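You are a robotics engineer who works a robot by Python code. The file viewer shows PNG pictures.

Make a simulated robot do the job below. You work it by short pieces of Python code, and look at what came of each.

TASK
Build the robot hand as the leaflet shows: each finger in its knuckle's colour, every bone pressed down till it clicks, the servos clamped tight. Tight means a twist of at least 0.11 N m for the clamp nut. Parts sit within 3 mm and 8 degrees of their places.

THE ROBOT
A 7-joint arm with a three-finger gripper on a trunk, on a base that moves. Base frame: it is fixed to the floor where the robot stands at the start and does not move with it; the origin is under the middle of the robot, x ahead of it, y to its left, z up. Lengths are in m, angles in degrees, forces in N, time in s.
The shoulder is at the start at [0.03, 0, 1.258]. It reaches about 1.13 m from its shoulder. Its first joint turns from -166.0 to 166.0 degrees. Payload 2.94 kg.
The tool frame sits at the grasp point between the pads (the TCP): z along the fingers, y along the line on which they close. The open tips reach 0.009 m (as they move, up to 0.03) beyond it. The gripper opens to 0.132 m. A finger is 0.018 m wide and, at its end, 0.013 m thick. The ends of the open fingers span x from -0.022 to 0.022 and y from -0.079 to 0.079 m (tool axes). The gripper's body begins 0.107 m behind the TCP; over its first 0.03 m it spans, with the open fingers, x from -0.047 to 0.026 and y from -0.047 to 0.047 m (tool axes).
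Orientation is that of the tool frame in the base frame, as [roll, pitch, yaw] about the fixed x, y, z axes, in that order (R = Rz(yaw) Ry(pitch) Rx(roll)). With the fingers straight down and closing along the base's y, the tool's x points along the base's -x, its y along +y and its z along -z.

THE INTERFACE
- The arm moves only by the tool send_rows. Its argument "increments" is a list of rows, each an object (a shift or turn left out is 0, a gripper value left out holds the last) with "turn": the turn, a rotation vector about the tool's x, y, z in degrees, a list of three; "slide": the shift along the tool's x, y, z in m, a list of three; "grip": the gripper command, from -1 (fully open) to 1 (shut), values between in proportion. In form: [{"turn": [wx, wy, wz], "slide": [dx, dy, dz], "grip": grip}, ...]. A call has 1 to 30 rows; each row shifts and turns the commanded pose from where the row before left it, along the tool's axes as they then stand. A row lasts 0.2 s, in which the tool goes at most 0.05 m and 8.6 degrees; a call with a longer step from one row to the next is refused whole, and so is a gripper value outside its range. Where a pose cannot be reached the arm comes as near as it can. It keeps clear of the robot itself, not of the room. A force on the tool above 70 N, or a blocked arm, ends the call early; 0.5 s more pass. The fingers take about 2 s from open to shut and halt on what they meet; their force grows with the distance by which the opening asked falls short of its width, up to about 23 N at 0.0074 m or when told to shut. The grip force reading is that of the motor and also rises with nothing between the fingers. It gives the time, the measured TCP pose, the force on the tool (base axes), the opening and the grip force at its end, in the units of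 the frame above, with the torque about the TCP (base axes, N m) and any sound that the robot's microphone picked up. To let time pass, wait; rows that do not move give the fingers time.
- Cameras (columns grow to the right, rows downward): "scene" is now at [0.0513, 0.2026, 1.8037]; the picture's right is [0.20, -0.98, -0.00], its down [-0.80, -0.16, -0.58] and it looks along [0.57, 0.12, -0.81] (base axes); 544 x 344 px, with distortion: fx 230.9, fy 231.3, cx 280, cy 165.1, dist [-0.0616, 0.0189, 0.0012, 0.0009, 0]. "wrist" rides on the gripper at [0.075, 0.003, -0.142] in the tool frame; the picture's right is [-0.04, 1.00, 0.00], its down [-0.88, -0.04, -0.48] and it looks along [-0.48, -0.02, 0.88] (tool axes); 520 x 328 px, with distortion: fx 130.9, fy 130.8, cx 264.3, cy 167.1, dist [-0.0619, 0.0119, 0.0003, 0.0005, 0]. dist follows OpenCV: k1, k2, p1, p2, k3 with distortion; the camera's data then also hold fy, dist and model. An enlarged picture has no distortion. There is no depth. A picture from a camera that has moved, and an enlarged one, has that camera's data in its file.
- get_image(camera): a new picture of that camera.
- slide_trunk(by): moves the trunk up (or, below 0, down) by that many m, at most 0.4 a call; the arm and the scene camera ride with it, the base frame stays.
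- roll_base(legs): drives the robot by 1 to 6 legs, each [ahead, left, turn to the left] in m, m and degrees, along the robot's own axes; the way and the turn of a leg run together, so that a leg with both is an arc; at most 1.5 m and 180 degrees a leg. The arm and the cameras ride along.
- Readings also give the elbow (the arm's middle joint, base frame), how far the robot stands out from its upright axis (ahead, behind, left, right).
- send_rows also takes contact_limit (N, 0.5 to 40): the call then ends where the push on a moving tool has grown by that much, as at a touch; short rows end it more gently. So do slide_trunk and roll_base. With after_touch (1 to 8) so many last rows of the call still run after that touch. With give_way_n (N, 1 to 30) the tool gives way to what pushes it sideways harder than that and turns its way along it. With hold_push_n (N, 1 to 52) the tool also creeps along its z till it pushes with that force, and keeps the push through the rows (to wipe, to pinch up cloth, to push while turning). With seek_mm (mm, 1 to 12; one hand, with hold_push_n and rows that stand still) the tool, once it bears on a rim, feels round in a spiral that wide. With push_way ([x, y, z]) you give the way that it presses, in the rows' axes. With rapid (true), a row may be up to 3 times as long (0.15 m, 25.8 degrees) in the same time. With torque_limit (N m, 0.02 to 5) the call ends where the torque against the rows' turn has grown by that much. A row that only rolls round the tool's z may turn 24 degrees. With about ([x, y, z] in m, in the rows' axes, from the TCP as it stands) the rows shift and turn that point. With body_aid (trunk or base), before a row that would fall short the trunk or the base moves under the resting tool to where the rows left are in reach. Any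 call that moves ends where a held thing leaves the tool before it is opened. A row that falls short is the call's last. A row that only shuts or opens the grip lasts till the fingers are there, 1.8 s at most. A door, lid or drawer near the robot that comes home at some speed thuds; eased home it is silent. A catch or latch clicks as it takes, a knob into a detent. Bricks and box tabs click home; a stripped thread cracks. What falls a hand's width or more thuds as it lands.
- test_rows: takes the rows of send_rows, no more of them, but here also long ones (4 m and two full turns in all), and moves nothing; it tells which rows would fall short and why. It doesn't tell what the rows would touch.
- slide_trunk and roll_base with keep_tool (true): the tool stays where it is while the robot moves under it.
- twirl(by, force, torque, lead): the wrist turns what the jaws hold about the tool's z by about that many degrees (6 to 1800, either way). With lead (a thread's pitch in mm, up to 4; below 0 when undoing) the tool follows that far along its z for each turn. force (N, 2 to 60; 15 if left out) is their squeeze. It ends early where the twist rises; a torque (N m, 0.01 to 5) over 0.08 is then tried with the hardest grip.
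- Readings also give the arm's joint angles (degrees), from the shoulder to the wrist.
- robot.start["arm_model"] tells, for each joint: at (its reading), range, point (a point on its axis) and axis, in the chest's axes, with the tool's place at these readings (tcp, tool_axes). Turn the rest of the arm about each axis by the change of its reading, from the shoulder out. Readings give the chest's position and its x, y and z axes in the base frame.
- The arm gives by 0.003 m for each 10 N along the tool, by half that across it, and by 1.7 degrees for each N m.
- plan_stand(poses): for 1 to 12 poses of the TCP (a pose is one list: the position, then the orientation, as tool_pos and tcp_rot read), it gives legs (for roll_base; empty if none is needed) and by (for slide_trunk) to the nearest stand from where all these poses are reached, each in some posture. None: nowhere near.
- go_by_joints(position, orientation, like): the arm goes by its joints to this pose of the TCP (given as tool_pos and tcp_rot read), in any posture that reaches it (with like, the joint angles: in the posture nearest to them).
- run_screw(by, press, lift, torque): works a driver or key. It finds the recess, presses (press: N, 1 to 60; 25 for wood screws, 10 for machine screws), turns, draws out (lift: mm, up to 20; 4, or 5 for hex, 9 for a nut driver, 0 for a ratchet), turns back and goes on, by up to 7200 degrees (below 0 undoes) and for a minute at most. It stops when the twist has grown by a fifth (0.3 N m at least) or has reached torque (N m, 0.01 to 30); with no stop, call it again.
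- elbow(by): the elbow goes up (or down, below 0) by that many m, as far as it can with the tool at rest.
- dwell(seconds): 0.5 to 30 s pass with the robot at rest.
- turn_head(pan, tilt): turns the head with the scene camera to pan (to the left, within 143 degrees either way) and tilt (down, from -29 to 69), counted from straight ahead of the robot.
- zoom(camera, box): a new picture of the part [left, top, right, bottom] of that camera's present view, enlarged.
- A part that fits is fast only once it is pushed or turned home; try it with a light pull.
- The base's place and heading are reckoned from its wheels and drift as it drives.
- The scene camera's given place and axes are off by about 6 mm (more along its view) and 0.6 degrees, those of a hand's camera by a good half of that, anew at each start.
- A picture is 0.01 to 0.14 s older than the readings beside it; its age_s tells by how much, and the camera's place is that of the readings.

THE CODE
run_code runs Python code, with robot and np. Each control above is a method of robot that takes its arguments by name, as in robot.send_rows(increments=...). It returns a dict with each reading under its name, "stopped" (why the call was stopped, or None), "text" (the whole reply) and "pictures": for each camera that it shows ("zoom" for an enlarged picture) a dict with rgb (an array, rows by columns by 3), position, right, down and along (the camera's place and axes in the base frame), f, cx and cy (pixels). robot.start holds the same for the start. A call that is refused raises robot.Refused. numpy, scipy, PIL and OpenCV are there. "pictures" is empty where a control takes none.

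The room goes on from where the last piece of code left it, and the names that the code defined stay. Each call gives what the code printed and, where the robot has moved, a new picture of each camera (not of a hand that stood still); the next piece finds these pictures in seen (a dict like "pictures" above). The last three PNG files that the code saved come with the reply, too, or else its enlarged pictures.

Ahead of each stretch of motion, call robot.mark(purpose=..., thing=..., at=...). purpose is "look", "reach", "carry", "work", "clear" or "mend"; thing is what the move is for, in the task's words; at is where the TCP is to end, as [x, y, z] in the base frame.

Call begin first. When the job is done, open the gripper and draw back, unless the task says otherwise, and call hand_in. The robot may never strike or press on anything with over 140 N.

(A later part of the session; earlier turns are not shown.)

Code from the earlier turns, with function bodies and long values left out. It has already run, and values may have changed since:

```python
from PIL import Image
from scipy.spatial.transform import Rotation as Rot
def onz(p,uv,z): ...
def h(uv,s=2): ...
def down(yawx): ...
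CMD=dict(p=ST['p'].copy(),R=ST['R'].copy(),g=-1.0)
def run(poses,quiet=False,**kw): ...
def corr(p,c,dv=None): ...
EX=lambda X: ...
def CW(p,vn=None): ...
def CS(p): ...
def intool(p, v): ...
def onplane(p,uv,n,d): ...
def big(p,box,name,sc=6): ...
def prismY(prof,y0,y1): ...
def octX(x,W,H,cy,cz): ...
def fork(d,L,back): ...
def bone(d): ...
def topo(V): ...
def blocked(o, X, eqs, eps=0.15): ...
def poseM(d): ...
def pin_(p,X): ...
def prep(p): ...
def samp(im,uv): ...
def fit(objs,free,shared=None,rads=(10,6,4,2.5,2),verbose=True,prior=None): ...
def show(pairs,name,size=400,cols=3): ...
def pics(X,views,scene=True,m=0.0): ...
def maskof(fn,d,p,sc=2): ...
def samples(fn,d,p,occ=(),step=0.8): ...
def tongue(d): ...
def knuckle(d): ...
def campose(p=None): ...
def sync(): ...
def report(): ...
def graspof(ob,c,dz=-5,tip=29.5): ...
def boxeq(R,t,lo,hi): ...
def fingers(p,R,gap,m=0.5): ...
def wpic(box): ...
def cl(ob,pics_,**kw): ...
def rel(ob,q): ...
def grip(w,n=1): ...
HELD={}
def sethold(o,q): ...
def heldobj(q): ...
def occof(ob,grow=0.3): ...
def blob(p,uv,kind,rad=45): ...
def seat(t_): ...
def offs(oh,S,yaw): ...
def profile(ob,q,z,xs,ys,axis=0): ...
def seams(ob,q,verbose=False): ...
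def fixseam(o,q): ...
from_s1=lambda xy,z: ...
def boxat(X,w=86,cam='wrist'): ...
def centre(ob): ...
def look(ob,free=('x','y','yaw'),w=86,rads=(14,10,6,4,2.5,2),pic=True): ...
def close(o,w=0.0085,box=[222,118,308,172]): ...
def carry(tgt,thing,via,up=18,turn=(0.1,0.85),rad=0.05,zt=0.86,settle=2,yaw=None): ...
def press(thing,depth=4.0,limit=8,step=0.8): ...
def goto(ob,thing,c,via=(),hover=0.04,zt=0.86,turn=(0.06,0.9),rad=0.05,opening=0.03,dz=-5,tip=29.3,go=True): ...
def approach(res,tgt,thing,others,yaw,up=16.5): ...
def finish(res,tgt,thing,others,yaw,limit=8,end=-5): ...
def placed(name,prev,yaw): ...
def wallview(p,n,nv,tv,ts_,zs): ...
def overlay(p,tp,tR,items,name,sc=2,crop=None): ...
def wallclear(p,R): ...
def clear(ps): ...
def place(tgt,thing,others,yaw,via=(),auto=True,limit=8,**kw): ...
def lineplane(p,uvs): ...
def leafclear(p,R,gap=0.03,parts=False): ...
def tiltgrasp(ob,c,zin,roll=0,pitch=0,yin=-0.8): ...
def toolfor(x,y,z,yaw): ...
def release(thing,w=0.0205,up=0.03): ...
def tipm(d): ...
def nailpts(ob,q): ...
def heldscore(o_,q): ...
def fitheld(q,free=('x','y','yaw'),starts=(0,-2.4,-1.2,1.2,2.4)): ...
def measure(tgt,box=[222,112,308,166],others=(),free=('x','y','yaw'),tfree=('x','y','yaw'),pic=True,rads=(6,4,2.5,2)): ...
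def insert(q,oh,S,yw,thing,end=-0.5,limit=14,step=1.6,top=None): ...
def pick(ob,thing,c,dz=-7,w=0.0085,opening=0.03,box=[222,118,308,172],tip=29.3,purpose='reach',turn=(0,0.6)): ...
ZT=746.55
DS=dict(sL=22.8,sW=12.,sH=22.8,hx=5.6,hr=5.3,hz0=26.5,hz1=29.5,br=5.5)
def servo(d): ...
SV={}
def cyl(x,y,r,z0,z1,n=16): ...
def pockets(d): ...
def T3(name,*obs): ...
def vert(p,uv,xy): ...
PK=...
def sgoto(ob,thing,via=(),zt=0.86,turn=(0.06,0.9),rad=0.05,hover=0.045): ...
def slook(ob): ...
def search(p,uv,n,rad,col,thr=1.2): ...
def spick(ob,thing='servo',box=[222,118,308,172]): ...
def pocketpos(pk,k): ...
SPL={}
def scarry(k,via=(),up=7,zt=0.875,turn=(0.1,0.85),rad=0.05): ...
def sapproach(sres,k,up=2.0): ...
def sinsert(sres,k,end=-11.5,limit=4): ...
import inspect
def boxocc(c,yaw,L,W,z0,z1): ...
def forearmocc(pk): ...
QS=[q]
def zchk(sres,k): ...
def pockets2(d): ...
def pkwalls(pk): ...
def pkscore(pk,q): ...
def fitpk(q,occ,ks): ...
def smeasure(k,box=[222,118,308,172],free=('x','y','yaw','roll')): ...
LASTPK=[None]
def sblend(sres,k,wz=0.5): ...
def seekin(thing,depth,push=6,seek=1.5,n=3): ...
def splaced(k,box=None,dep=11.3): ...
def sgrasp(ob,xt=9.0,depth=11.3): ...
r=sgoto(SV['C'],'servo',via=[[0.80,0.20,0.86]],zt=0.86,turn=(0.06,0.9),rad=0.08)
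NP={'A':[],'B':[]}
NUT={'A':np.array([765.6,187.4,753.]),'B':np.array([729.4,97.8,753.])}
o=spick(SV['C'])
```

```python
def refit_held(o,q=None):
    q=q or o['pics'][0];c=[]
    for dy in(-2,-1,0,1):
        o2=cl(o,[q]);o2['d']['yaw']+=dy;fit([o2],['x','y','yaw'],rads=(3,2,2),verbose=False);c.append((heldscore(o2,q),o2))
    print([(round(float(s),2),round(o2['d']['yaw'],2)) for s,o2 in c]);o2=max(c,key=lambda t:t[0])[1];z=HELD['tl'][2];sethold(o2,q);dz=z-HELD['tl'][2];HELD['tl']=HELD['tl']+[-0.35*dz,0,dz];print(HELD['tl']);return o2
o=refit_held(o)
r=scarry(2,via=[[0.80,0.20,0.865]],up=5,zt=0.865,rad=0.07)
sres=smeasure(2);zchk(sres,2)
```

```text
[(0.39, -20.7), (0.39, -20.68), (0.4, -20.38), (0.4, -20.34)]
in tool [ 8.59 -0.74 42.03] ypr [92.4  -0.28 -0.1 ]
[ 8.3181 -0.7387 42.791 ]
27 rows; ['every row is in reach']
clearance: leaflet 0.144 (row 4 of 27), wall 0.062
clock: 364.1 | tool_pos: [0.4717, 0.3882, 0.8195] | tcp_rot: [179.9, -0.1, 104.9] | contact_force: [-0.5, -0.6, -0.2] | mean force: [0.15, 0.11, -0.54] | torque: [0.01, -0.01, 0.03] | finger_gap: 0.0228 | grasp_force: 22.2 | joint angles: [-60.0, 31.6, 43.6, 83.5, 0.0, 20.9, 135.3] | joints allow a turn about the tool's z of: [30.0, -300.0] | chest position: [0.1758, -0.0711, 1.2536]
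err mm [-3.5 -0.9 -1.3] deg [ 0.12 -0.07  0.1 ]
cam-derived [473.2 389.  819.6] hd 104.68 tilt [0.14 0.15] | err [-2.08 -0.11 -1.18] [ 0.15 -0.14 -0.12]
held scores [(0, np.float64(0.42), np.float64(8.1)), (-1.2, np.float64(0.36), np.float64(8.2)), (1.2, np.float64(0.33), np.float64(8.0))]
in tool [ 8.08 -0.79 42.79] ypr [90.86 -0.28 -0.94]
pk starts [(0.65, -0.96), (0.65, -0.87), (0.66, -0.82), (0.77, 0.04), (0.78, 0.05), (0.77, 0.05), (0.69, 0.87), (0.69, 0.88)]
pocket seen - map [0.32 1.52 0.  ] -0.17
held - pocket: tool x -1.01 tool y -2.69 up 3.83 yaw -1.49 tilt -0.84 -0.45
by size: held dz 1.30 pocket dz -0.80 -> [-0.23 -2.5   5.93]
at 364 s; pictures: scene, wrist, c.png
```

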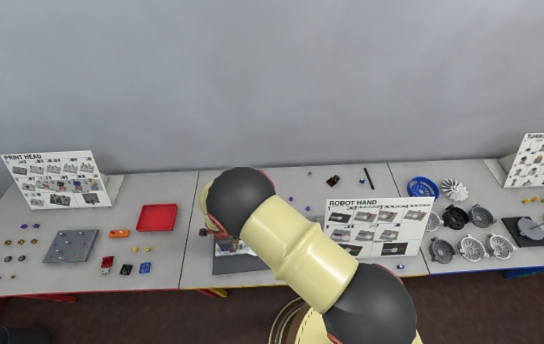

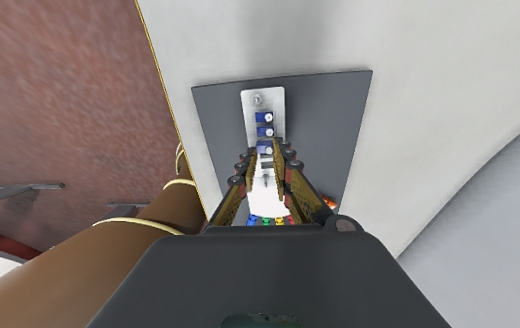

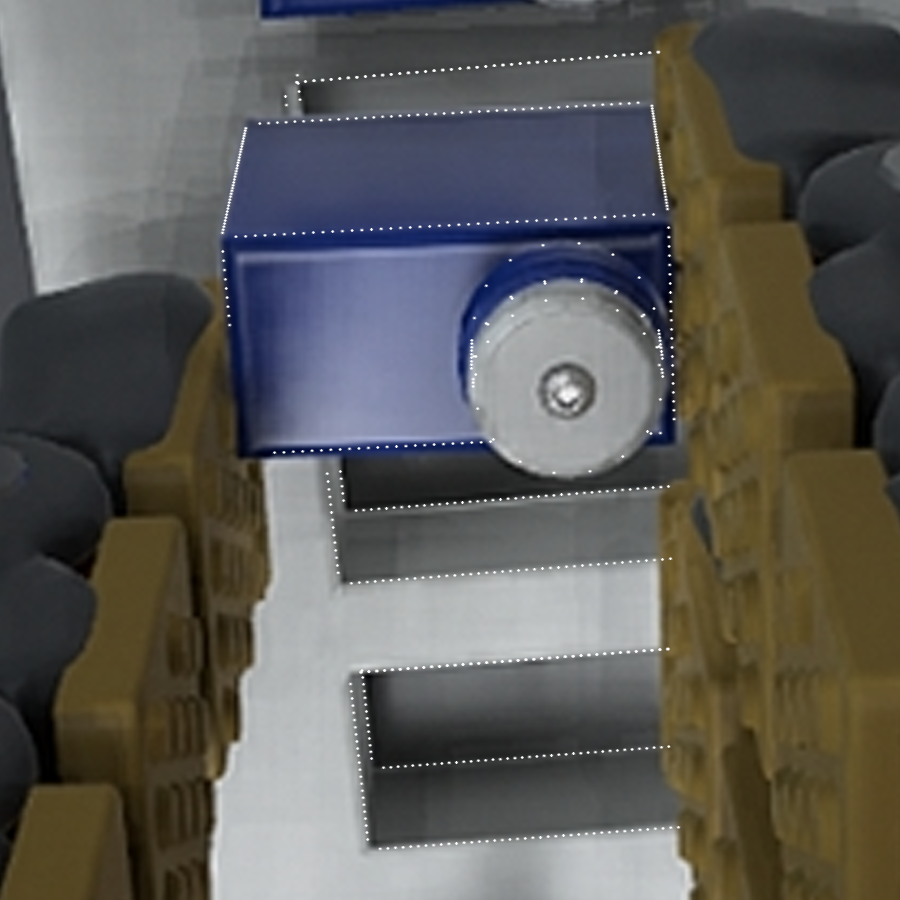

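```python
sres=sapproach(sres,2,up=1.5)
```

```text
err mm [-1.1  0.1 -0.7] deg [-0.12  0.07  0.33]
force [-0.3, -0.6, 0.9]
held scores [(0, np.float64(0.44), np.float64(8.1)), (-1.2, np.float64(0.38), np.float64(8.2)), (1.2, np.float64(0.36), np.float64(7.9))]
in tool [ 8.08 -0.79 42.79] ypr [90.82 -0.28 -0.91]
pk starts [(0.64, -1.14), (0.64, -1.12), (0.83, -0.07), (0.84, -0.02), (0.83, 0.01), (0.83, 0.08), (0.69, 0.57), (0.7, 0.89)]
pocket seen - map [0.17 0.93 0.  ] 0.03
held - pocket: tool x 1.10 tool y 0.94 up 0.79 yaw 0.05 tilt -1.08 -0.01
at 365 s; pictures: scene, wrist, c.png
```

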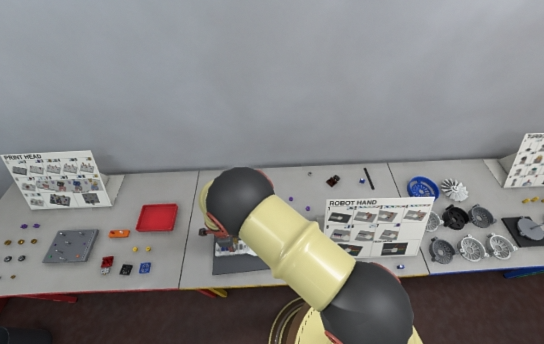

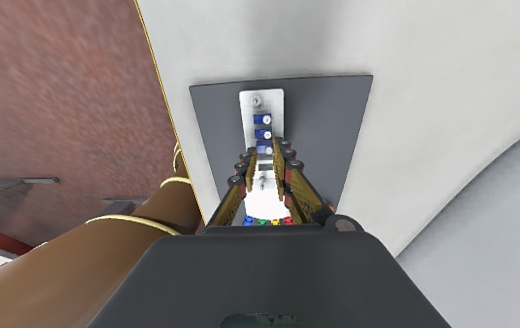

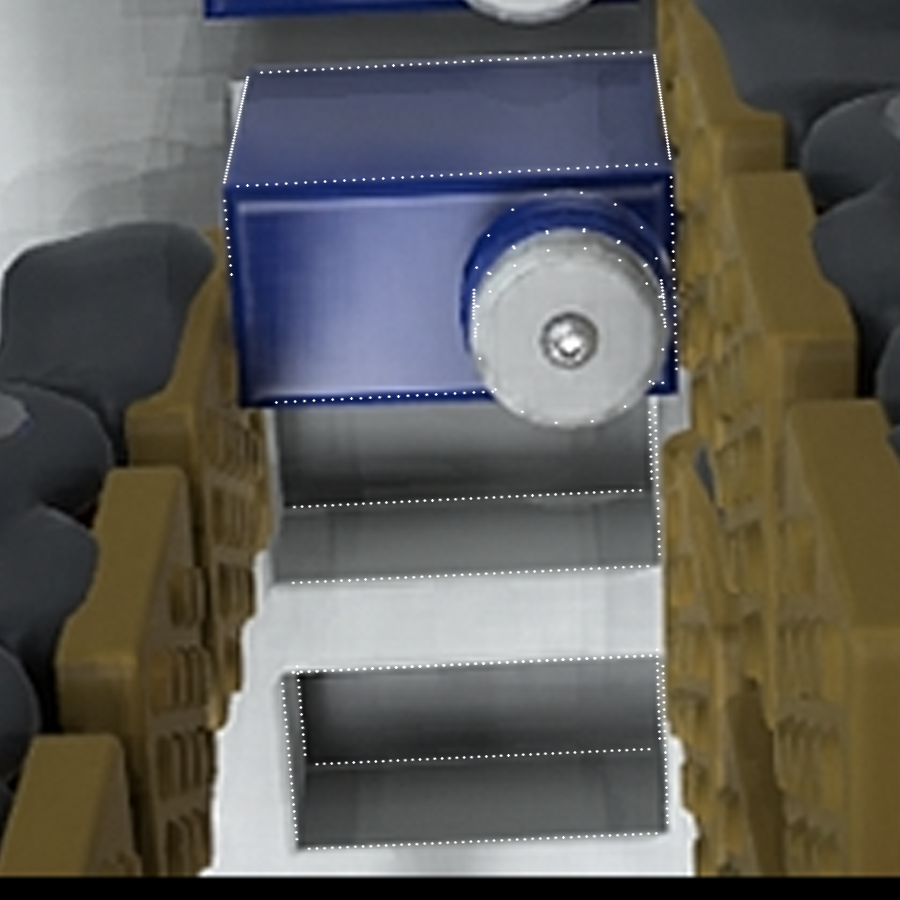

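```python
def sfinish(sres,k,tol=0.33):
    q,oh,S,yw,e=sres;el=e@down(yw+90)
    if np.abs(el[:2]).max()>0.6:
        pt,Rt=toolfor(S[0],S[1],S[2]+min(e[2],1.0),yw);CMD.update(p=q['tp'].copy(),R=q['tR'].copy())
        robot.mark(purpose='carry',thing='servo',at=[float(x) for x in pt-[0,0,0.009]])
        run([(pt,Rt,CMD['g'])]*2,quiet=True);sres=smeasure(k);q,oh,S,yw,e=sres;el=e@down(yw+90)
    r=seekin('servo',9,push=5,seek=1.5)
    return smeasure(k,free=('x','y','yaw'))
sres=sfinish(sres,2)
```

```text
err mm [-0.4 -1.3 -0.1] deg [-0.07 -0.12  0.09]
held scores [(0, np.float64(0.43), np.float64(8.1)), (-1.2, np.float64(0.38), np.float64(8.2)), (1.2, np.float64(0.37), np.float64(8.0))]
in tool [ 8.1  -0.82 42.79] ypr [90.73 -0.28 -0.9 ]
pk starts [(0.71, -0.66), (0.73, -0.53), (0.76, -0.29), (0.8, 0.04), (0.8, 0.05), (0.8, 0.09), (0.76, 1.0), (0.76, 0.99)]
pocket seen - map [0.38 0.58 0.  ] 0.03
held - pocket: tool x 0.23 tool y 0.12 up 1.96 yaw -0.05 tilt -1.09 -0.56
clock: 384.0 | tool_pos: [0.4738, 0.3891, 0.8056] | tcp_rot: [179.5, 0.3, 104.8] | contact_force: [7.3, -3.0, 7.9] | mean force: [0.85, -0.1, 4.26] | torque: [-0.13, -0.11, 0.11] | finger_gap: 0.0228 | grasp_force: 23.1 | joint angles: [-60.3, 33.5, 43.7, 82.2, -2.0, 20.2, 137.4] | joints allow a turn about the tool's z of: [30.0, -300.0] | the tool went since the first touch: [-0.0007, 0.0, 0.0001] | chest position: [0.1768, -0.0732, 1.2527]
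held scores [(0, np.float64(0.34), np.float64(8.0)), (1.2, np.float64(0.28), np.float64(9.3)), (-1.2, np.float64(0.23), np.float64(7.0))]
in tool [ 7.99 -0.73 42.79] ypr [92.09 -0.29 -0.89]
pk starts [(0.54, -1.32), (0.54, -1.11), (0.54, -1.13), (0.65, -0.01), (0.66, -0.01), (0.66, -0.01), (0.58, 0.95), (0.58, 0.95)]
pocket seen - map [ 0.19 -0.46  0.  ] 0.03
held - pocket: tool x -0.37 tool y -0.05 up -9.47 yaw -0.39 tilt -1.32 -0.81
at 384 s; pictures: scene, wrist, c.png
```

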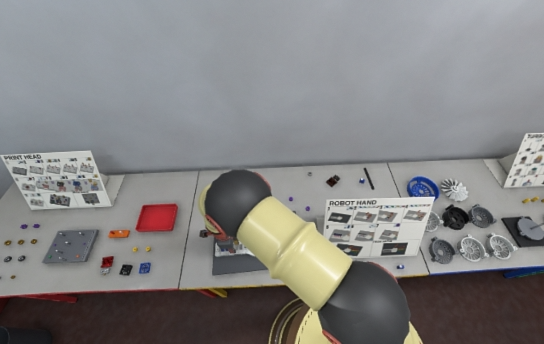

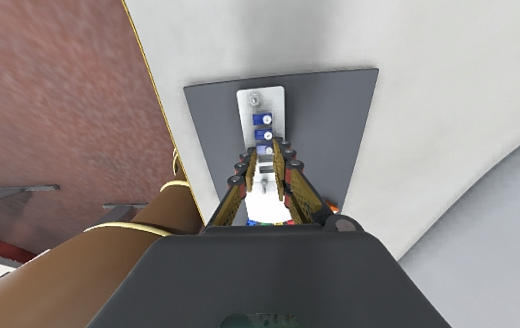

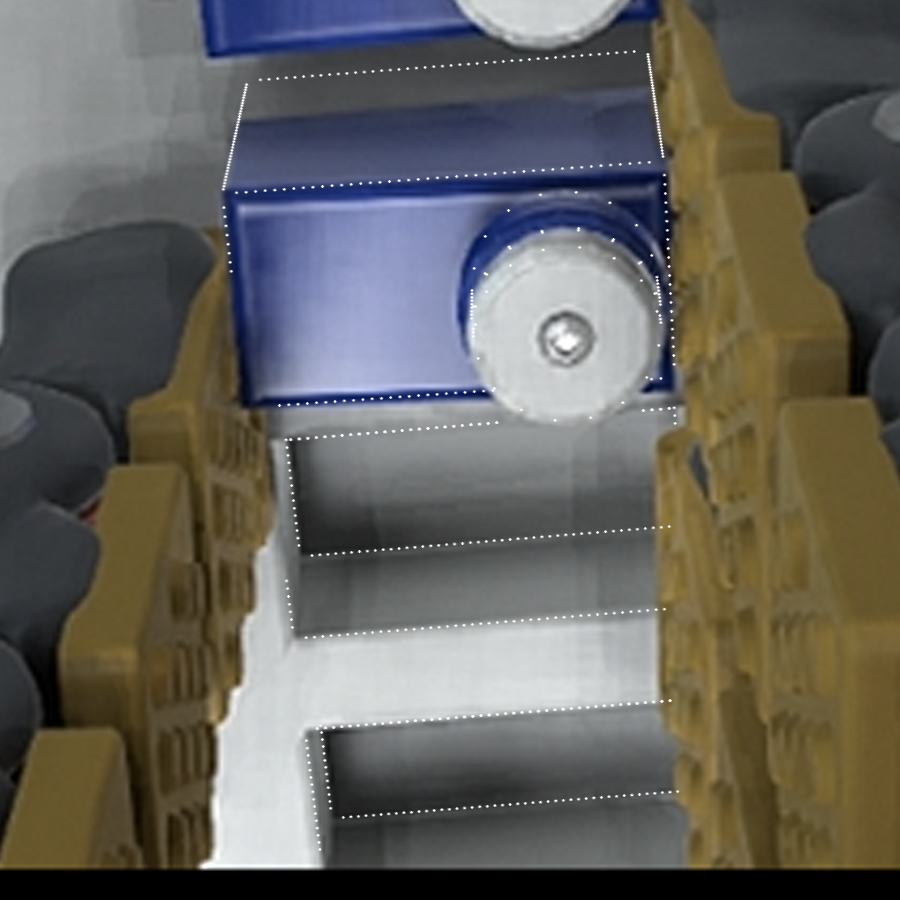

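```python
def sfinish(sres,k):
    q,oh,S,yw,e=sres;el=e@down(yw+90)
    if np.abs(el[:2]).max()>0.6:
        pt,Rt=toolfor(S[0],S[1],S[2]+min(e[2],1.2),yw);CMD.update(p=q['tp'].copy(),R=q['tR'].copy())
        robot.mark(purpose='carry',thing='servo',at=[float(x) for x in pt-[0,0,0.009]])
        run([(pt,Rt,CMD['g'])]*2,quiet=True);sres=smeasure(k);q,oh,S,yw,e=sres;el=e@down(yw+90)
    if np.abs(el[:2]).max()<0.4: sres=(q,oh,S+[e[0]*0.6,e[1]*0.6,0],yw,e*[0.4,0.4,1])
    sres=sinsert(sres,k,end=-(HELD['tl'][2]-33)-2.5,limit=4)
    if sres[4][2]>-2.5:
        print('on the rim');r=seekin('servo',9,push=5,seek=1.5);sres=smeasure(k,free=('x','y','yaw'))
    return sres
r=release('servo',w=0.030,up=0.035)
o,q=splaced(2)
```

```text
err mm [-4.3  0.1 -2.1] deg [0.37 0.24 0.46]
released; force [0.4, 0.4, 0.2] gap 0.0302 []
pk starts [(0.51, -1.6), (0.78, -0.11), (0.78, -0.1), (0.76, 0.02), (0.76, 0.02), (0.76, 0.02), (0.75, 0.12), (0.59, 1.57)]
pk {'x': 472.58, 'y': 397.79, 'z': 773.0, 'yaw': -72.79}
2 servo - pocket (tool axes) [-0.52 -0.15 11.3 ] 0.16 | z free [-0.31 -0.15 10.54]
0 servo - pocket (tool axes) [-0.51  0.06 11.3 ] -0.1 | z free [-0.52  0.06 11.32]
1 servo - pocket (tool axes) [-0.13 -0.12 11.3 ] 0.66 | z free [ 0.09 -0.14 10.13]
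at 386 s; pictures: scene, wrist, c.png
```

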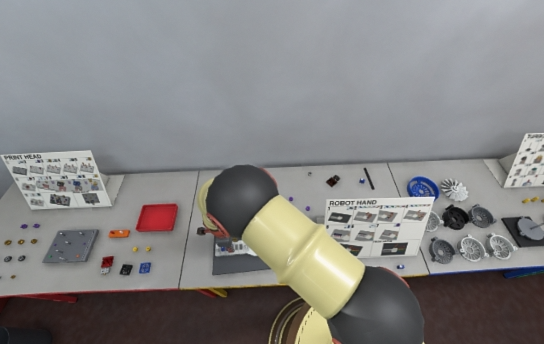

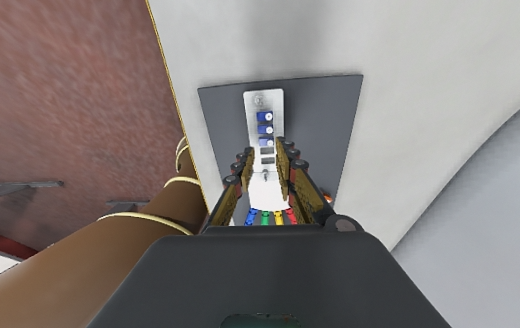

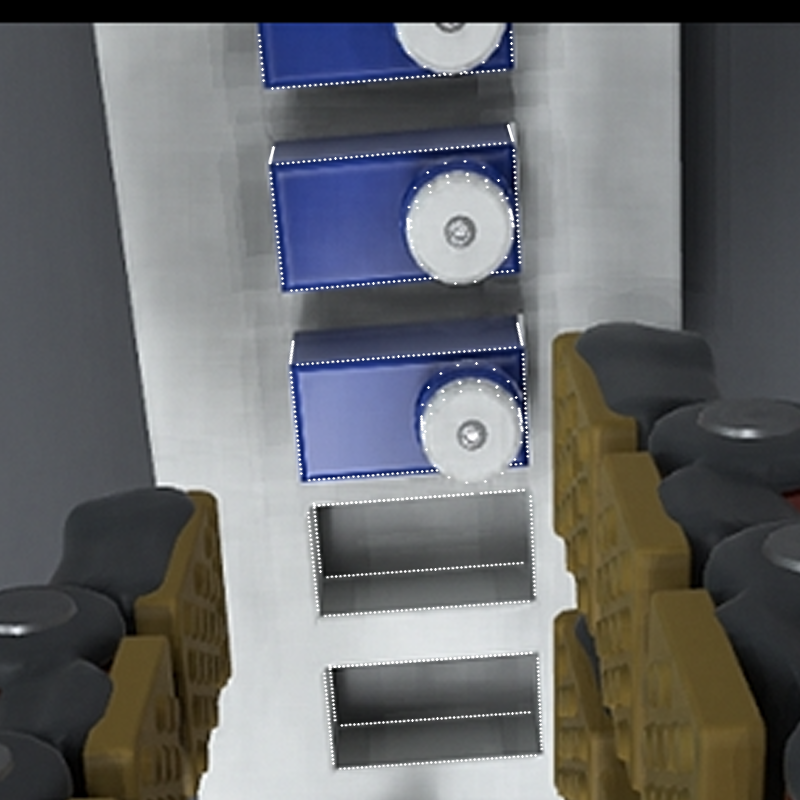

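```python
r=sgoto(SV['D'],'servo',via=[[0.83,0.17,0.865]],zt=0.865,turn=(0.06,0.9),rad=0.12)
if r:
    SV['D']=slook(SV['D'])
    BP=[wpic(boxat([957,-200,750],w=130))]
    for X in([1010,-184,752],[905,-216,752]):BP.append(wpic(boxat(X)))
    Image.fromarray(np.vstack([BP[0]['rgb'][:327,:520].astype(np.uint8).repeat(2,0).repeat(2,1),np.hstack([BP[i]['rgb'][:327,:520].astype(np.uint8) for i in(1,2)])])).save('a.png')
```

```text
26 rows; ['every row is in reach']
clearance: leaflet 0.117 (row 15 of 26), wall 0.060
err mm [-1.2  0.9  1.4] deg [-0.07  0.21  0.  ]
cam-derived [ 944.6 -164.1  835.8] hd 172.83 tilt [-0.07 -0.01] | err [ 0.6  -0.6   2.06] [-0.01  0.07 -0.17]
0.62 {'x': 935.4701574730191, 'y': -164.36870996225974, 'z': 746.55, 'yaw': 83.18502092184168}
at 392 s; pictures: scene, wrist, c.png, a.png
```

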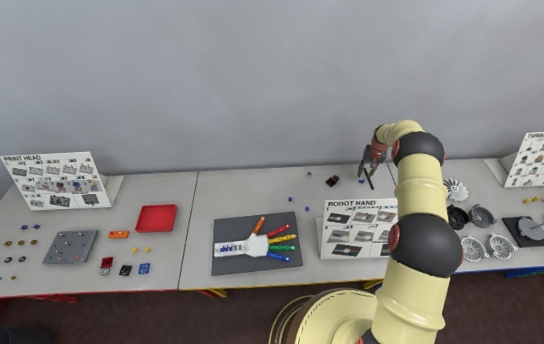

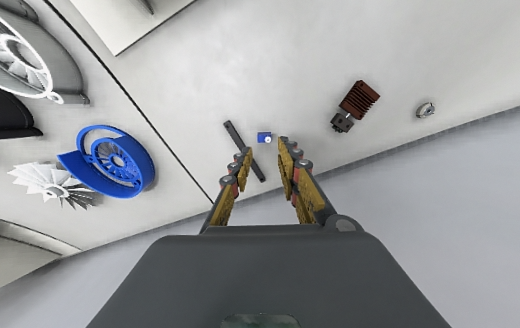

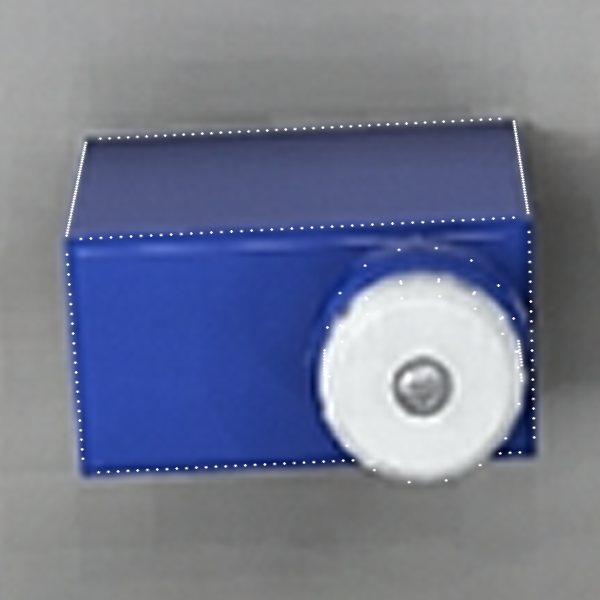

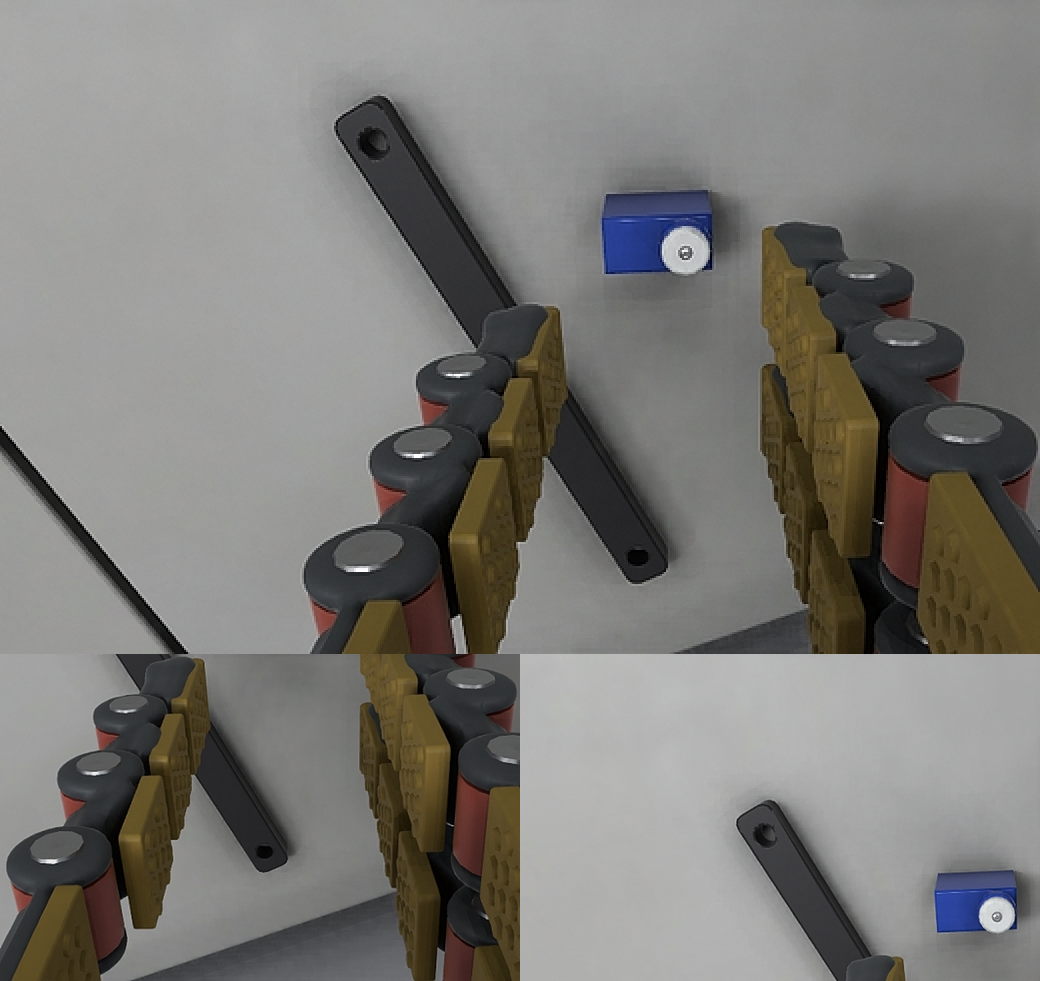

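```python
DB=dict(bL=133.,bW=12.5,bH=6.,bc=2.0,hs=120.,hr=3.0)
def barfn(d):
    L,W,c=d['bL']/2,d['bW']/2,d['bc'];P=[]
    for sx in(1,-1):
        for sy in(1,-1):
            for a in(0,45,90):P.append((sx*(L-c+c*np.cos(np.radians(a))),sy*(W-c+c*np.sin(np.radians(a)))))
    return [np.array([(x,y,z) for x,y in P for z in(0,d['bH'])],float)]
def barholes(d):
    a=np.radians(np.arange(0,360,22.5))
    return [np.array([(s*d['hs']/2+d['hr']*np.cos(t),d['hr']*np.sin(t),d['bH']+z) for t in a for z in(0.0,0.02)],float) for s in(1,-1)]
def barall(d):return barfn(d)+barholes(d)
for X,nm in(([1010,-184,752],'far'),([905,-216,752],'near')):pass
q=BP[0]
print(onz(q,h((372,143)),0.753),onz(q,h((637,557)),0.753))
a_=np.ravel(onz(q,h((372,143)),0.753))*1000;b_=np.ravel(onz(q,h((637,557)),0.753))*1000
BAR=dict(name='bar',fn=barall,col=None,base=DB,d=dict(x=(a_[0]+b_[0])/2,y=(a_[1]+b_[1])/2,z=ZT,yaw=np.degrees(np.arctan2(*(b_-a_)[[1,0]]))),pics=BP,occ=[])
print(np.linalg.norm(a_-b_),BAR['d'])
sh=dict(DB);fit([BAR],['x','y','yaw'],shared=(sh,['bL','bW','bH','hs','hr']),rads=(6,4,2.5,2),prior=dict(bL=3,bH=2,hs=3));show([(BAR,p_) for p_ in BP],'a.png',size=500)
pg,hg=sgrasp(SV['D']);Rg=down(hg)
Rb,tb=poseM({**DB,**sh,**BAR['d']});V=barfn({**DB,**sh})[0]@Rb.T+tb;Lc=(V-pg*1000)@Rg
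print(Lc[::6].round(1))
```

```text
[ 0.907  -0.2229  0.753 ] [ 1.0234 -0.1851  0.753 ]
122.37418097754598 {'x': np.float64(965.2191181142491), 'y': np.float64(-204.0287381065208), 'z': 746.55, 'yaw': np.float64(17.978655184329277)}
n 965 of 968 med 0.1 inl 0.96
{'bL': 136.72, 'bW': 11.63, 'bH': 9.01, 'hs': 121.48, 'hr': 3.1}
bar {'x': 964.32, 'y': -203.52, 'z': 746.55, 'yaw': 17.98}
[[-84.7  -4.2  42.2]
 [-87.9 -11.1  42.2]
 [ 39.4 -61.5  42.2]
 [ 36.2 -68.4  42.2]]
at 392 s; pictures: a.png
```

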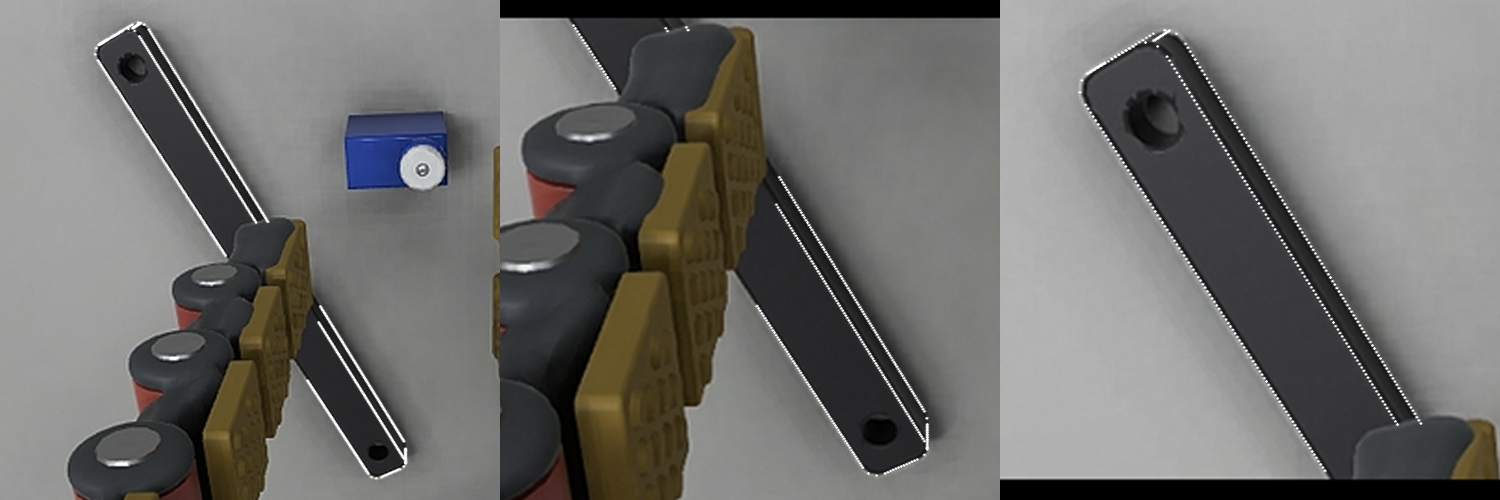

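```python
DB.update(bL=136.7,bW=11.65,bH=8.5)
o=spick(SV['D'])
BP2=[wpic(boxat([907,-223,755]))]
```

```text
err mm [-0.7  0.6 -2.2] deg [-0.16  0.32  0.32]
before closing [ 9.4  -0.93 39.87] force [-0.2, -0.1, 0.3]
trim [ 0.3954 -0.0822 -2.2809]
err mm [ 0.3 -2.   0.8] deg [-0.2   0.02  0.  ]
before closing [ 9.48 -0.71 42.35]
clock: 396.3 | tool_pos: [0.9444, -0.1647, 0.7894] | tcp_rot: [-180.0, -0.1, 173.5] | contact_force: [0.3, -0.1, 0.3] | mean force: [0.12, 0.01, 0.01] | torque: [0.02, 0.0, -0.03] | finger_gap: 0.0226 | grasp_force: 23.0 | joint angles: [6.7, 61.8, 24.7, 49.6, 0.2, 43.4, -0.2] | joints allow a turn about the tool's z of: [170.0, -170.0] | chest position: [0.181, -0.0786, 1.2537]
n 191 of 246 med 0.34 inl 0.76
servoD {'x': 935.75, 'y': -164.39, 'z': 746.55, 'yaw': 83.63}
in tool [ 9.09 -0.91 42.38] ypr [90.2   0.04 -0.02]
at 396 s; pictures: scene, wrist, c.png
```

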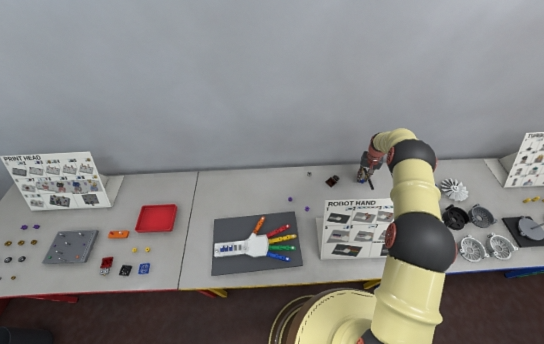

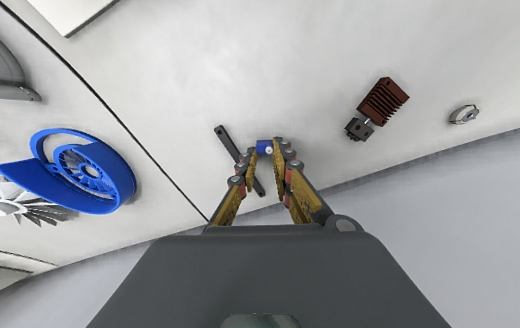

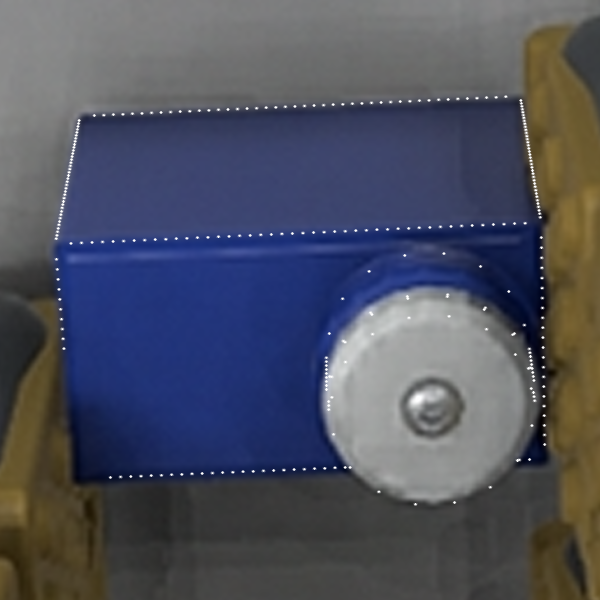

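```python
HELD['Rl']=Rot.from_euler('z',-0.6,degrees=True).as_matrix()@HELD['Rl'] if False else HELD['Rl']
r=scarry(3,via=[[0.83,0.17,0.87]],up=5,zt=0.87,rad=0.09)
sres=smeasure(3)
```

```text
34 rows; ['every row is in reach']
clearance: leaflet 0.121 (row 9 of 34), wall 0.059
clock: 403.7 | tool_pos: [0.4788, 0.3715, 0.8189] | tcp_rot: [-179.7, 0.2, 107.1] | contact_force: [-0.1, 0.0, -0.2] | mean force: [-0.41, 0.18, -0.07] | torque: [-0.01, -0.02, 0.0] | finger_gap: 0.0226 | grasp_force: 22.4 | joint angles: [-58.3, 31.0, 43.7, 85.1, 0.2, 20.3, 131.0] | joints allow a turn about the tool's z of: [40.0, -300.0] | chest position: [0.1767, -0.0711, 1.2527]
err mm [-2.8  1.3 -1.5] deg [-0.28  0.23  0.1 ]
cam-derived [480.5 371.3 819.6] hd 107.13 tilt [-0.13 -0.27] | err [-1.13  1.02 -0.81] [-0.27  0.13  0.13]
held scores [(1.2, np.float64(0.42), np.float64(9.0)), (0, np.float64(0.42), np.float64(8.9)), (-1.2, np.float64(0.4), np.float64(9.1))]
in tool [ 8.94 -0.87 42.37] ypr [91.16  0.04 -0.73]
pk starts [(0.67, -1.57), (0.69, -0.73), (0.71, -0.32), (0.75, 0.03), (0.74, 0.05), (0.74, 0.05), (0.81, 1.28), (0.82, 1.28)]
pocket seen - map [0.   0.48 0.  ] -0.06
held - pocket: tool x 0.53 tool y -1.06 up 4.16 yaw 1.16 tilt -0.95 0.25
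at 404 s; pictures: scene, wrist, c.png
```

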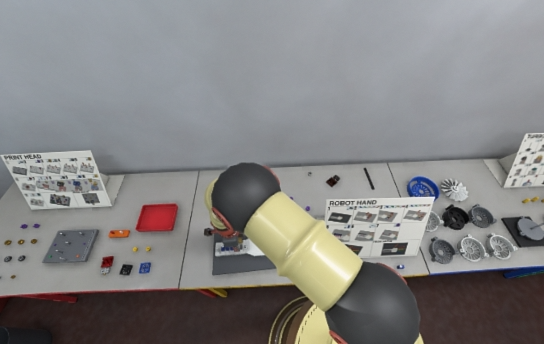

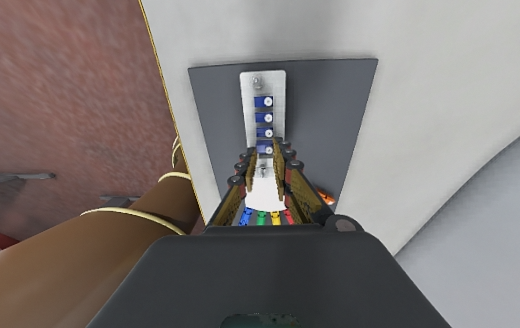

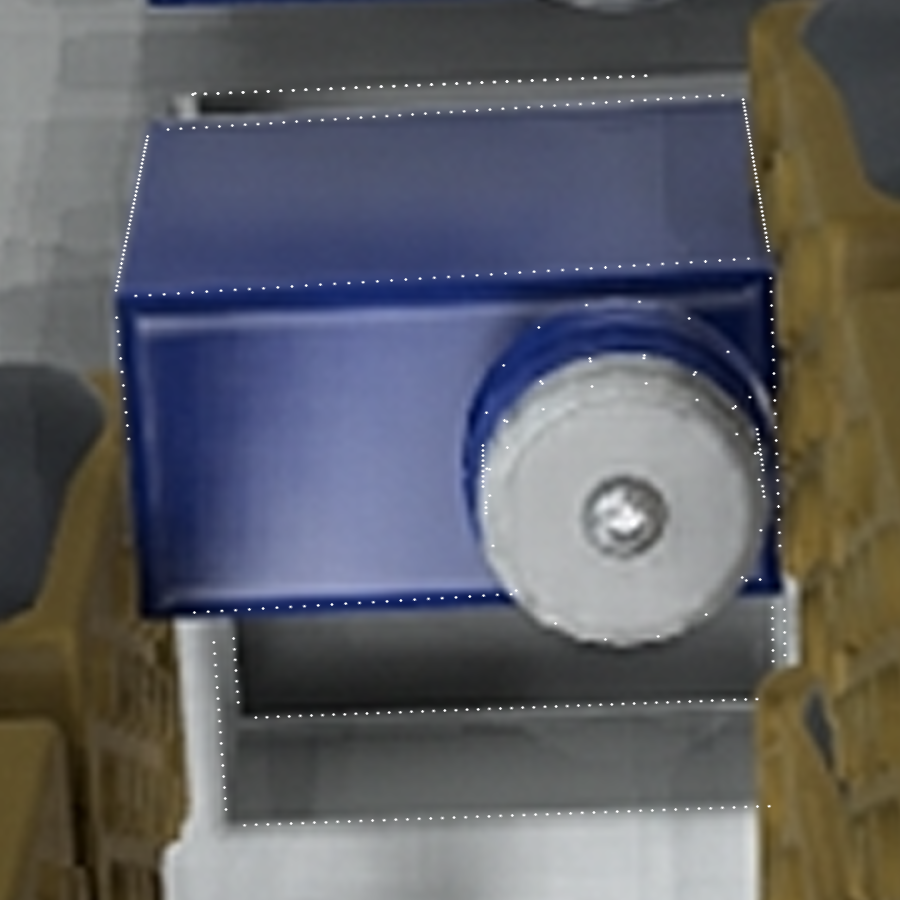

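```python
def edgeang(q,c,yaw,half=(9,1.3)):
    """true direction (deg) of a level edge through c (mm), found by sharpest mean profile"""
    best=[]
    for dy in np.arange(-3,3.01,0.1):
        a=np.radians(yaw+dy);u=np.array([np.cos(a),np.sin(a),0]);v=np.array([-u[1],u[0],0])
        s=np.arange(-half[0],half[0]+.01,0.25);t=np.arange(-half[1],half[1]+.01,0.05)
        X=c+s[:,None,None]*u+t[None,:,None]*v;uv=pin_(q,X.reshape(-1,3)).reshape(len(s),len(t),2)
        pr=samp(q['_lab'],uv).mean(0);best.append(((np.diff(pr,axis=0)**2).sum(),dy))
    return round(yaw+max(best)[1],2)
def heldyaw(q,oh):
    R,t=poseM(oh['full']);y0=oh['d']['yaw']
    a=[edgeang(q,R@np.array(c_)+t,y0,hf) for c_,hf in(((0,6.05,0),(9,1.0)),((0,6.05,20.45),(9,1.2)),((-4.5,-6.05,20.45),(5,1.2)))];return a
q,oh,S,yw,e=sres;print(heldyaw(q,oh),oh['d']['yaw'],yw)
S4,_=pocketpos(LASTPK[0],4);a=np.radians(yw-90);print(edgeang(q,S4+6.47*np.array([np.cos(a),np.sin(a),0]),yw))
```

```text
[np.float64(17.89), np.float64(17.29), np.float64(17.29)] 18.29466225535035 17.13560586062397
17.14
at 404 s; pictures: none, as the robot has not moved
```

```python
def smeasure(k,box=[222,118,308,172],free=('x','y','yaw','roll')):
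    q=wpic(box);oh=fitheld(q,free,(0,-1.2,1.2));a=heldyaw(q,oh);oh['d']['yaw']=float(np.mean(a[1:]) if abs(a[1]-a[2])<0.6 else np.median(a))
    fit([oh],[f for f in free if f!='yaw'],rads=(2.5,2),verbose=False);sethold(oh,q)
    occ=occof(oh,0.8)
    for j,s_ in SPL.items():occ+=occof(s_,1.2)
    pk=fitpk(q,occ,[j for j in range(5) if j not in SPL])
    S,yw=pocketpos(pk,k);S0,_=pocketpos(PK,k);print('pocket seen - map',(S-S0).round(2),round(pk['d']['yaw']-PK['d']['yaw'],2),'edge yaws',np.round(a,2))
    e=(np.array([oh['d'][n] for n in'xyz'])-S);el=e@down(yw+90)
    print('held - pocket: tool x %.2f tool y %.2f up %.2f yaw %.2f tilt'%(el[0],el[1],e[2],(oh['d']['yaw']-yw+180)%360-180),round(oh['d']['roll'],2),round(oh['d']['pitch'],2))
    show([([oh,pk],q)],'c.png',size=900);LASTPK[0]=pk;return q,oh,S,yw,e
sres=smeasure(3)
sres=sapproach(sres,3,up=1.5)
```

```text
held scores [(0, np.float64(0.42), np.float64(9.0)), (-1.2, np.float64(0.4), np.float64(9.1)), (1.2, np.float64(0.34), np.float64(8.9))]
in tool [ 8.98 -0.94 42.37] ypr [90.18  0.04 -0.29]
pk starts [(0.69, -1.28), (0.74, -0.5), (0.8, 0.03), (0.78, 0.05), (0.77, 0.06), (0.76, 0.06), (0.82, 1.31), (0.82, 1.27)]
pocket seen - map [-0.    0.48  0.  ] -0.09 edge yaws [17.91 17.31 17.31]
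held - pocket: tool x 0.57 tool y -1.12 up 4.16 yaw 0.20 tilt -0.52 0.25
err mm [-1.1  0.3  1.1] deg [ 0.28 -0.23 -0.23]
force [-0.5, -0.6, -0.3]
held scores [(1.2, np.float64(0.45), np.float64(9.0)), (0, np.float64(0.43), np.float64(9.0)), (-1.2, np.float64(0.36), np.float64(10.2))]
in tool [ 8.99 -0.93 42.37] ypr [89.97  0.04 -0.28]
pk starts [(0.5, -1.57), (0.57, -0.58), (0.58, -0.45), (0.66, -0.05), (0.65, -0.04), (0.65, -0.03), (0.56, 0.96), (0.56, 0.94)]
pocket seen - map [-0.4   0.13  0.  ] -0.0 edge yaws [16.79 16.69 16.59]
held - pocket: tool x -0.29 tool y 0.45 up 2.57 yaw -0.56 tilt -0.1 -0.25
at 405 s; pictures: scene, wrist, c.png
```

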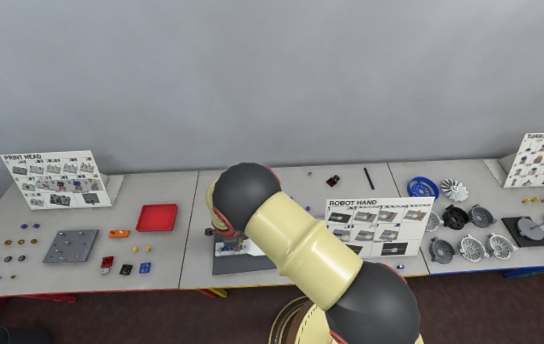

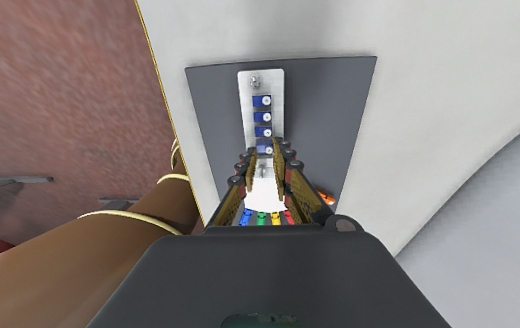

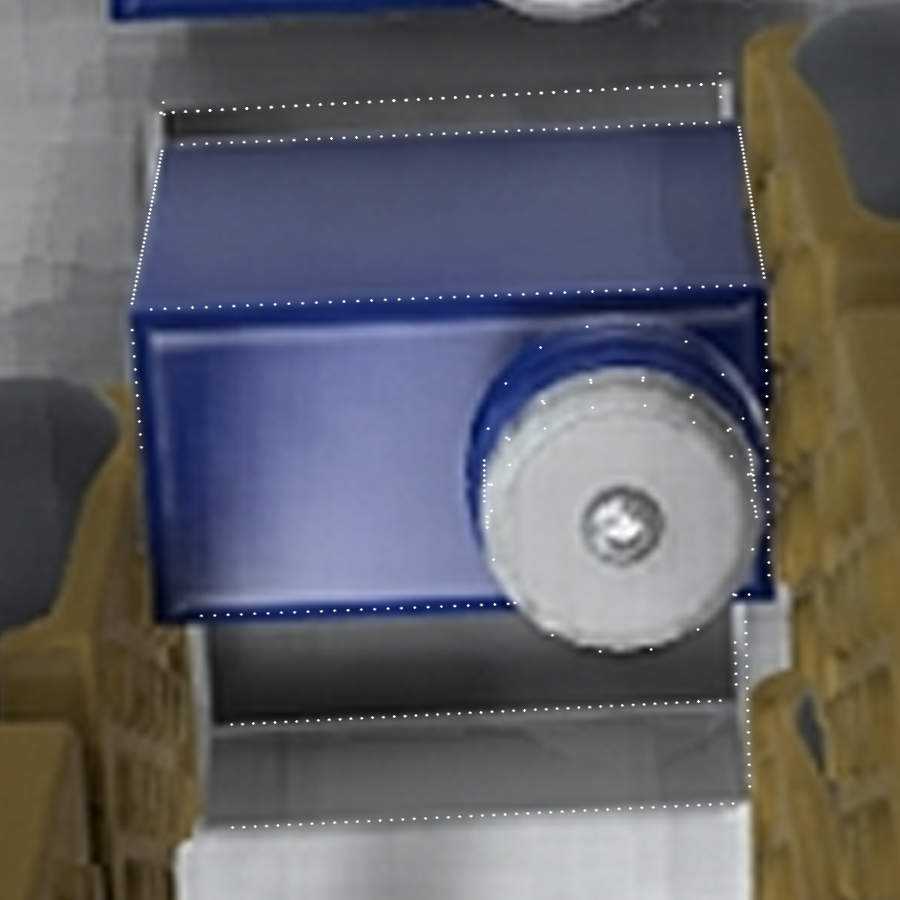

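```python
q,oh,S,yw,e=sres;sres=(q,oh,S+[e[0]*0.25,e[1]*0.25,0],yw,e*[0.75,0.75,1])
sres=sinsert(sres,3,end=-12.0,limit=4)
```

```text
clock: 406.5 | tool_pos: [0.4803, 0.3707, 0.8153] | tcp_rot: [179.9, -0.2, 107.3] | contact_force: [0.1, -0.7, -0.9] | torque: [-0.02, -0.01, 0.01] | finger_gap: 0.0226 | grasp_force: 22.8 | joint angles: [-58.2, 31.4, 44.0, 84.9, 0.2, 19.2, 130.8] | joints allow a turn about the tool's z of: [40.0, -300.0] | chest position: [0.1767, -0.0711, 1.2527] | stopped in row 6: the force on the tool changed by as much as was asked; the commanded pose now lies on the row's line, as far along as the tool got
STOPPED stopped in row 6: the force on the tool changed by as much as was asked; the commanded pose now lies on the row's line, as far along as the tool got
held scores [(0, np.float64(0.44), np.float64(8.9)), (1.2, np.float64(0.37), np.float64(8.8)), (-1.2, np.float64(0.35), np.float64(10.3))]
in tool [ 8.98 -0.93 42.37] ypr [90.05  0.04 -0.3 ]
pk starts [(0.6, -0.82), (0.64, -0.48), (0.66, -0.41), (0.65, -0.39), (0.66, -0.09), (0.65, -0.04), (0.62, 0.03), (0.54, 1.24)]
pocket seen - map [ 0.22 -0.12  0.  ] 0.09 edge yaws [16.92 17.22 17.22]
held - pocket: tool x 0.37 tool y 0.33 up 0.07 yaw -0.07 tilt -0.12 -0.14
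at 406 s; pictures: scene, wrist, c.png
```

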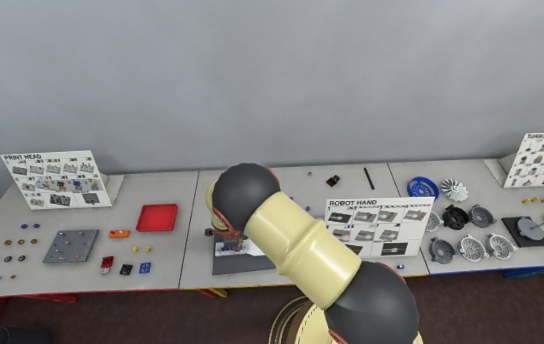

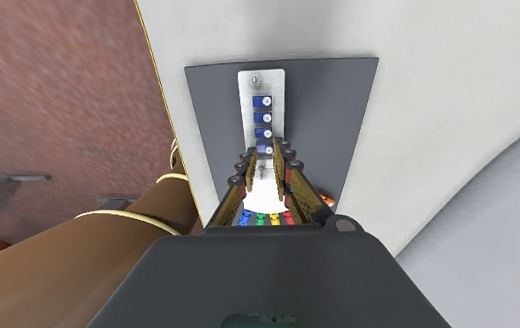

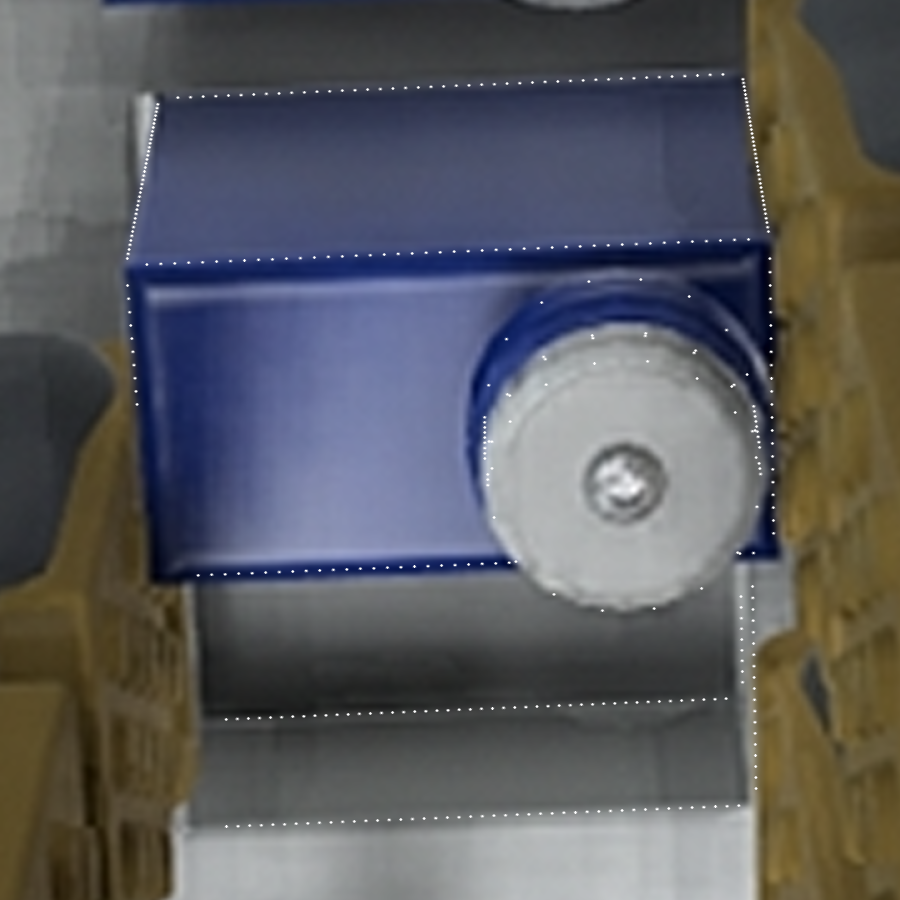

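```python
r=seekin('servo',9,push=5,seek=1.0)
sres=smeasure(3,free=('x','y','yaw'))
```

```text
clock: 410.0 | tool_pos: [0.4813, 0.3704, 0.8053] | tcp_rot: [-179.8, 0.2, 107.2] | contact_force: [0.5, 2.0, 0.3] | mean force: [-0.36, -1.39, 3.2] | torque: [0.04, 0.02, 0.03] | finger_gap: 0.0226 | grasp_force: 22.6 | joint angles: [-58.2, 32.7, 44.0, 84.0, 0.0, 19.3, 131.1] | joints allow a turn about the tool's z of: [40.0, -300.0] | the tool went since the first touch: [0.0002, -0.0004, -0.0086] | chest position: [0.1767, -0.0711, 1.2527] | stopped in row 3: it sank and bears again, or is held from two sides; the commanded pose is now the measured one
held scores [(0, np.float64(0.35), np.float64(9.1)), (1.2, np.float64(0.31), np.float64(10.4)), (-1.2, np.float64(0.29), np.float64(8.2))]
in tool [ 8.95 -0.93 42.37] ypr [90.19  0.04 -0.31]
pk starts [(0.32, -1.26), (0.44, -0.32), (0.47, -0.05), (0.48, 0.04), (0.48, 0.02), (0.46, 0.32), (0.46, 0.38), (0.45, 0.47)]
pocket seen - map [0.54 0.45 0.  ] -0.02 edge yaws [19.33 17.33 17.33]
held - pocket: tool x 0.09 tool y 0.62 up -8.21 yaw 0.15 tilt -0.55 0.22
at 410 s; pictures: scene, wrist, c.png
```

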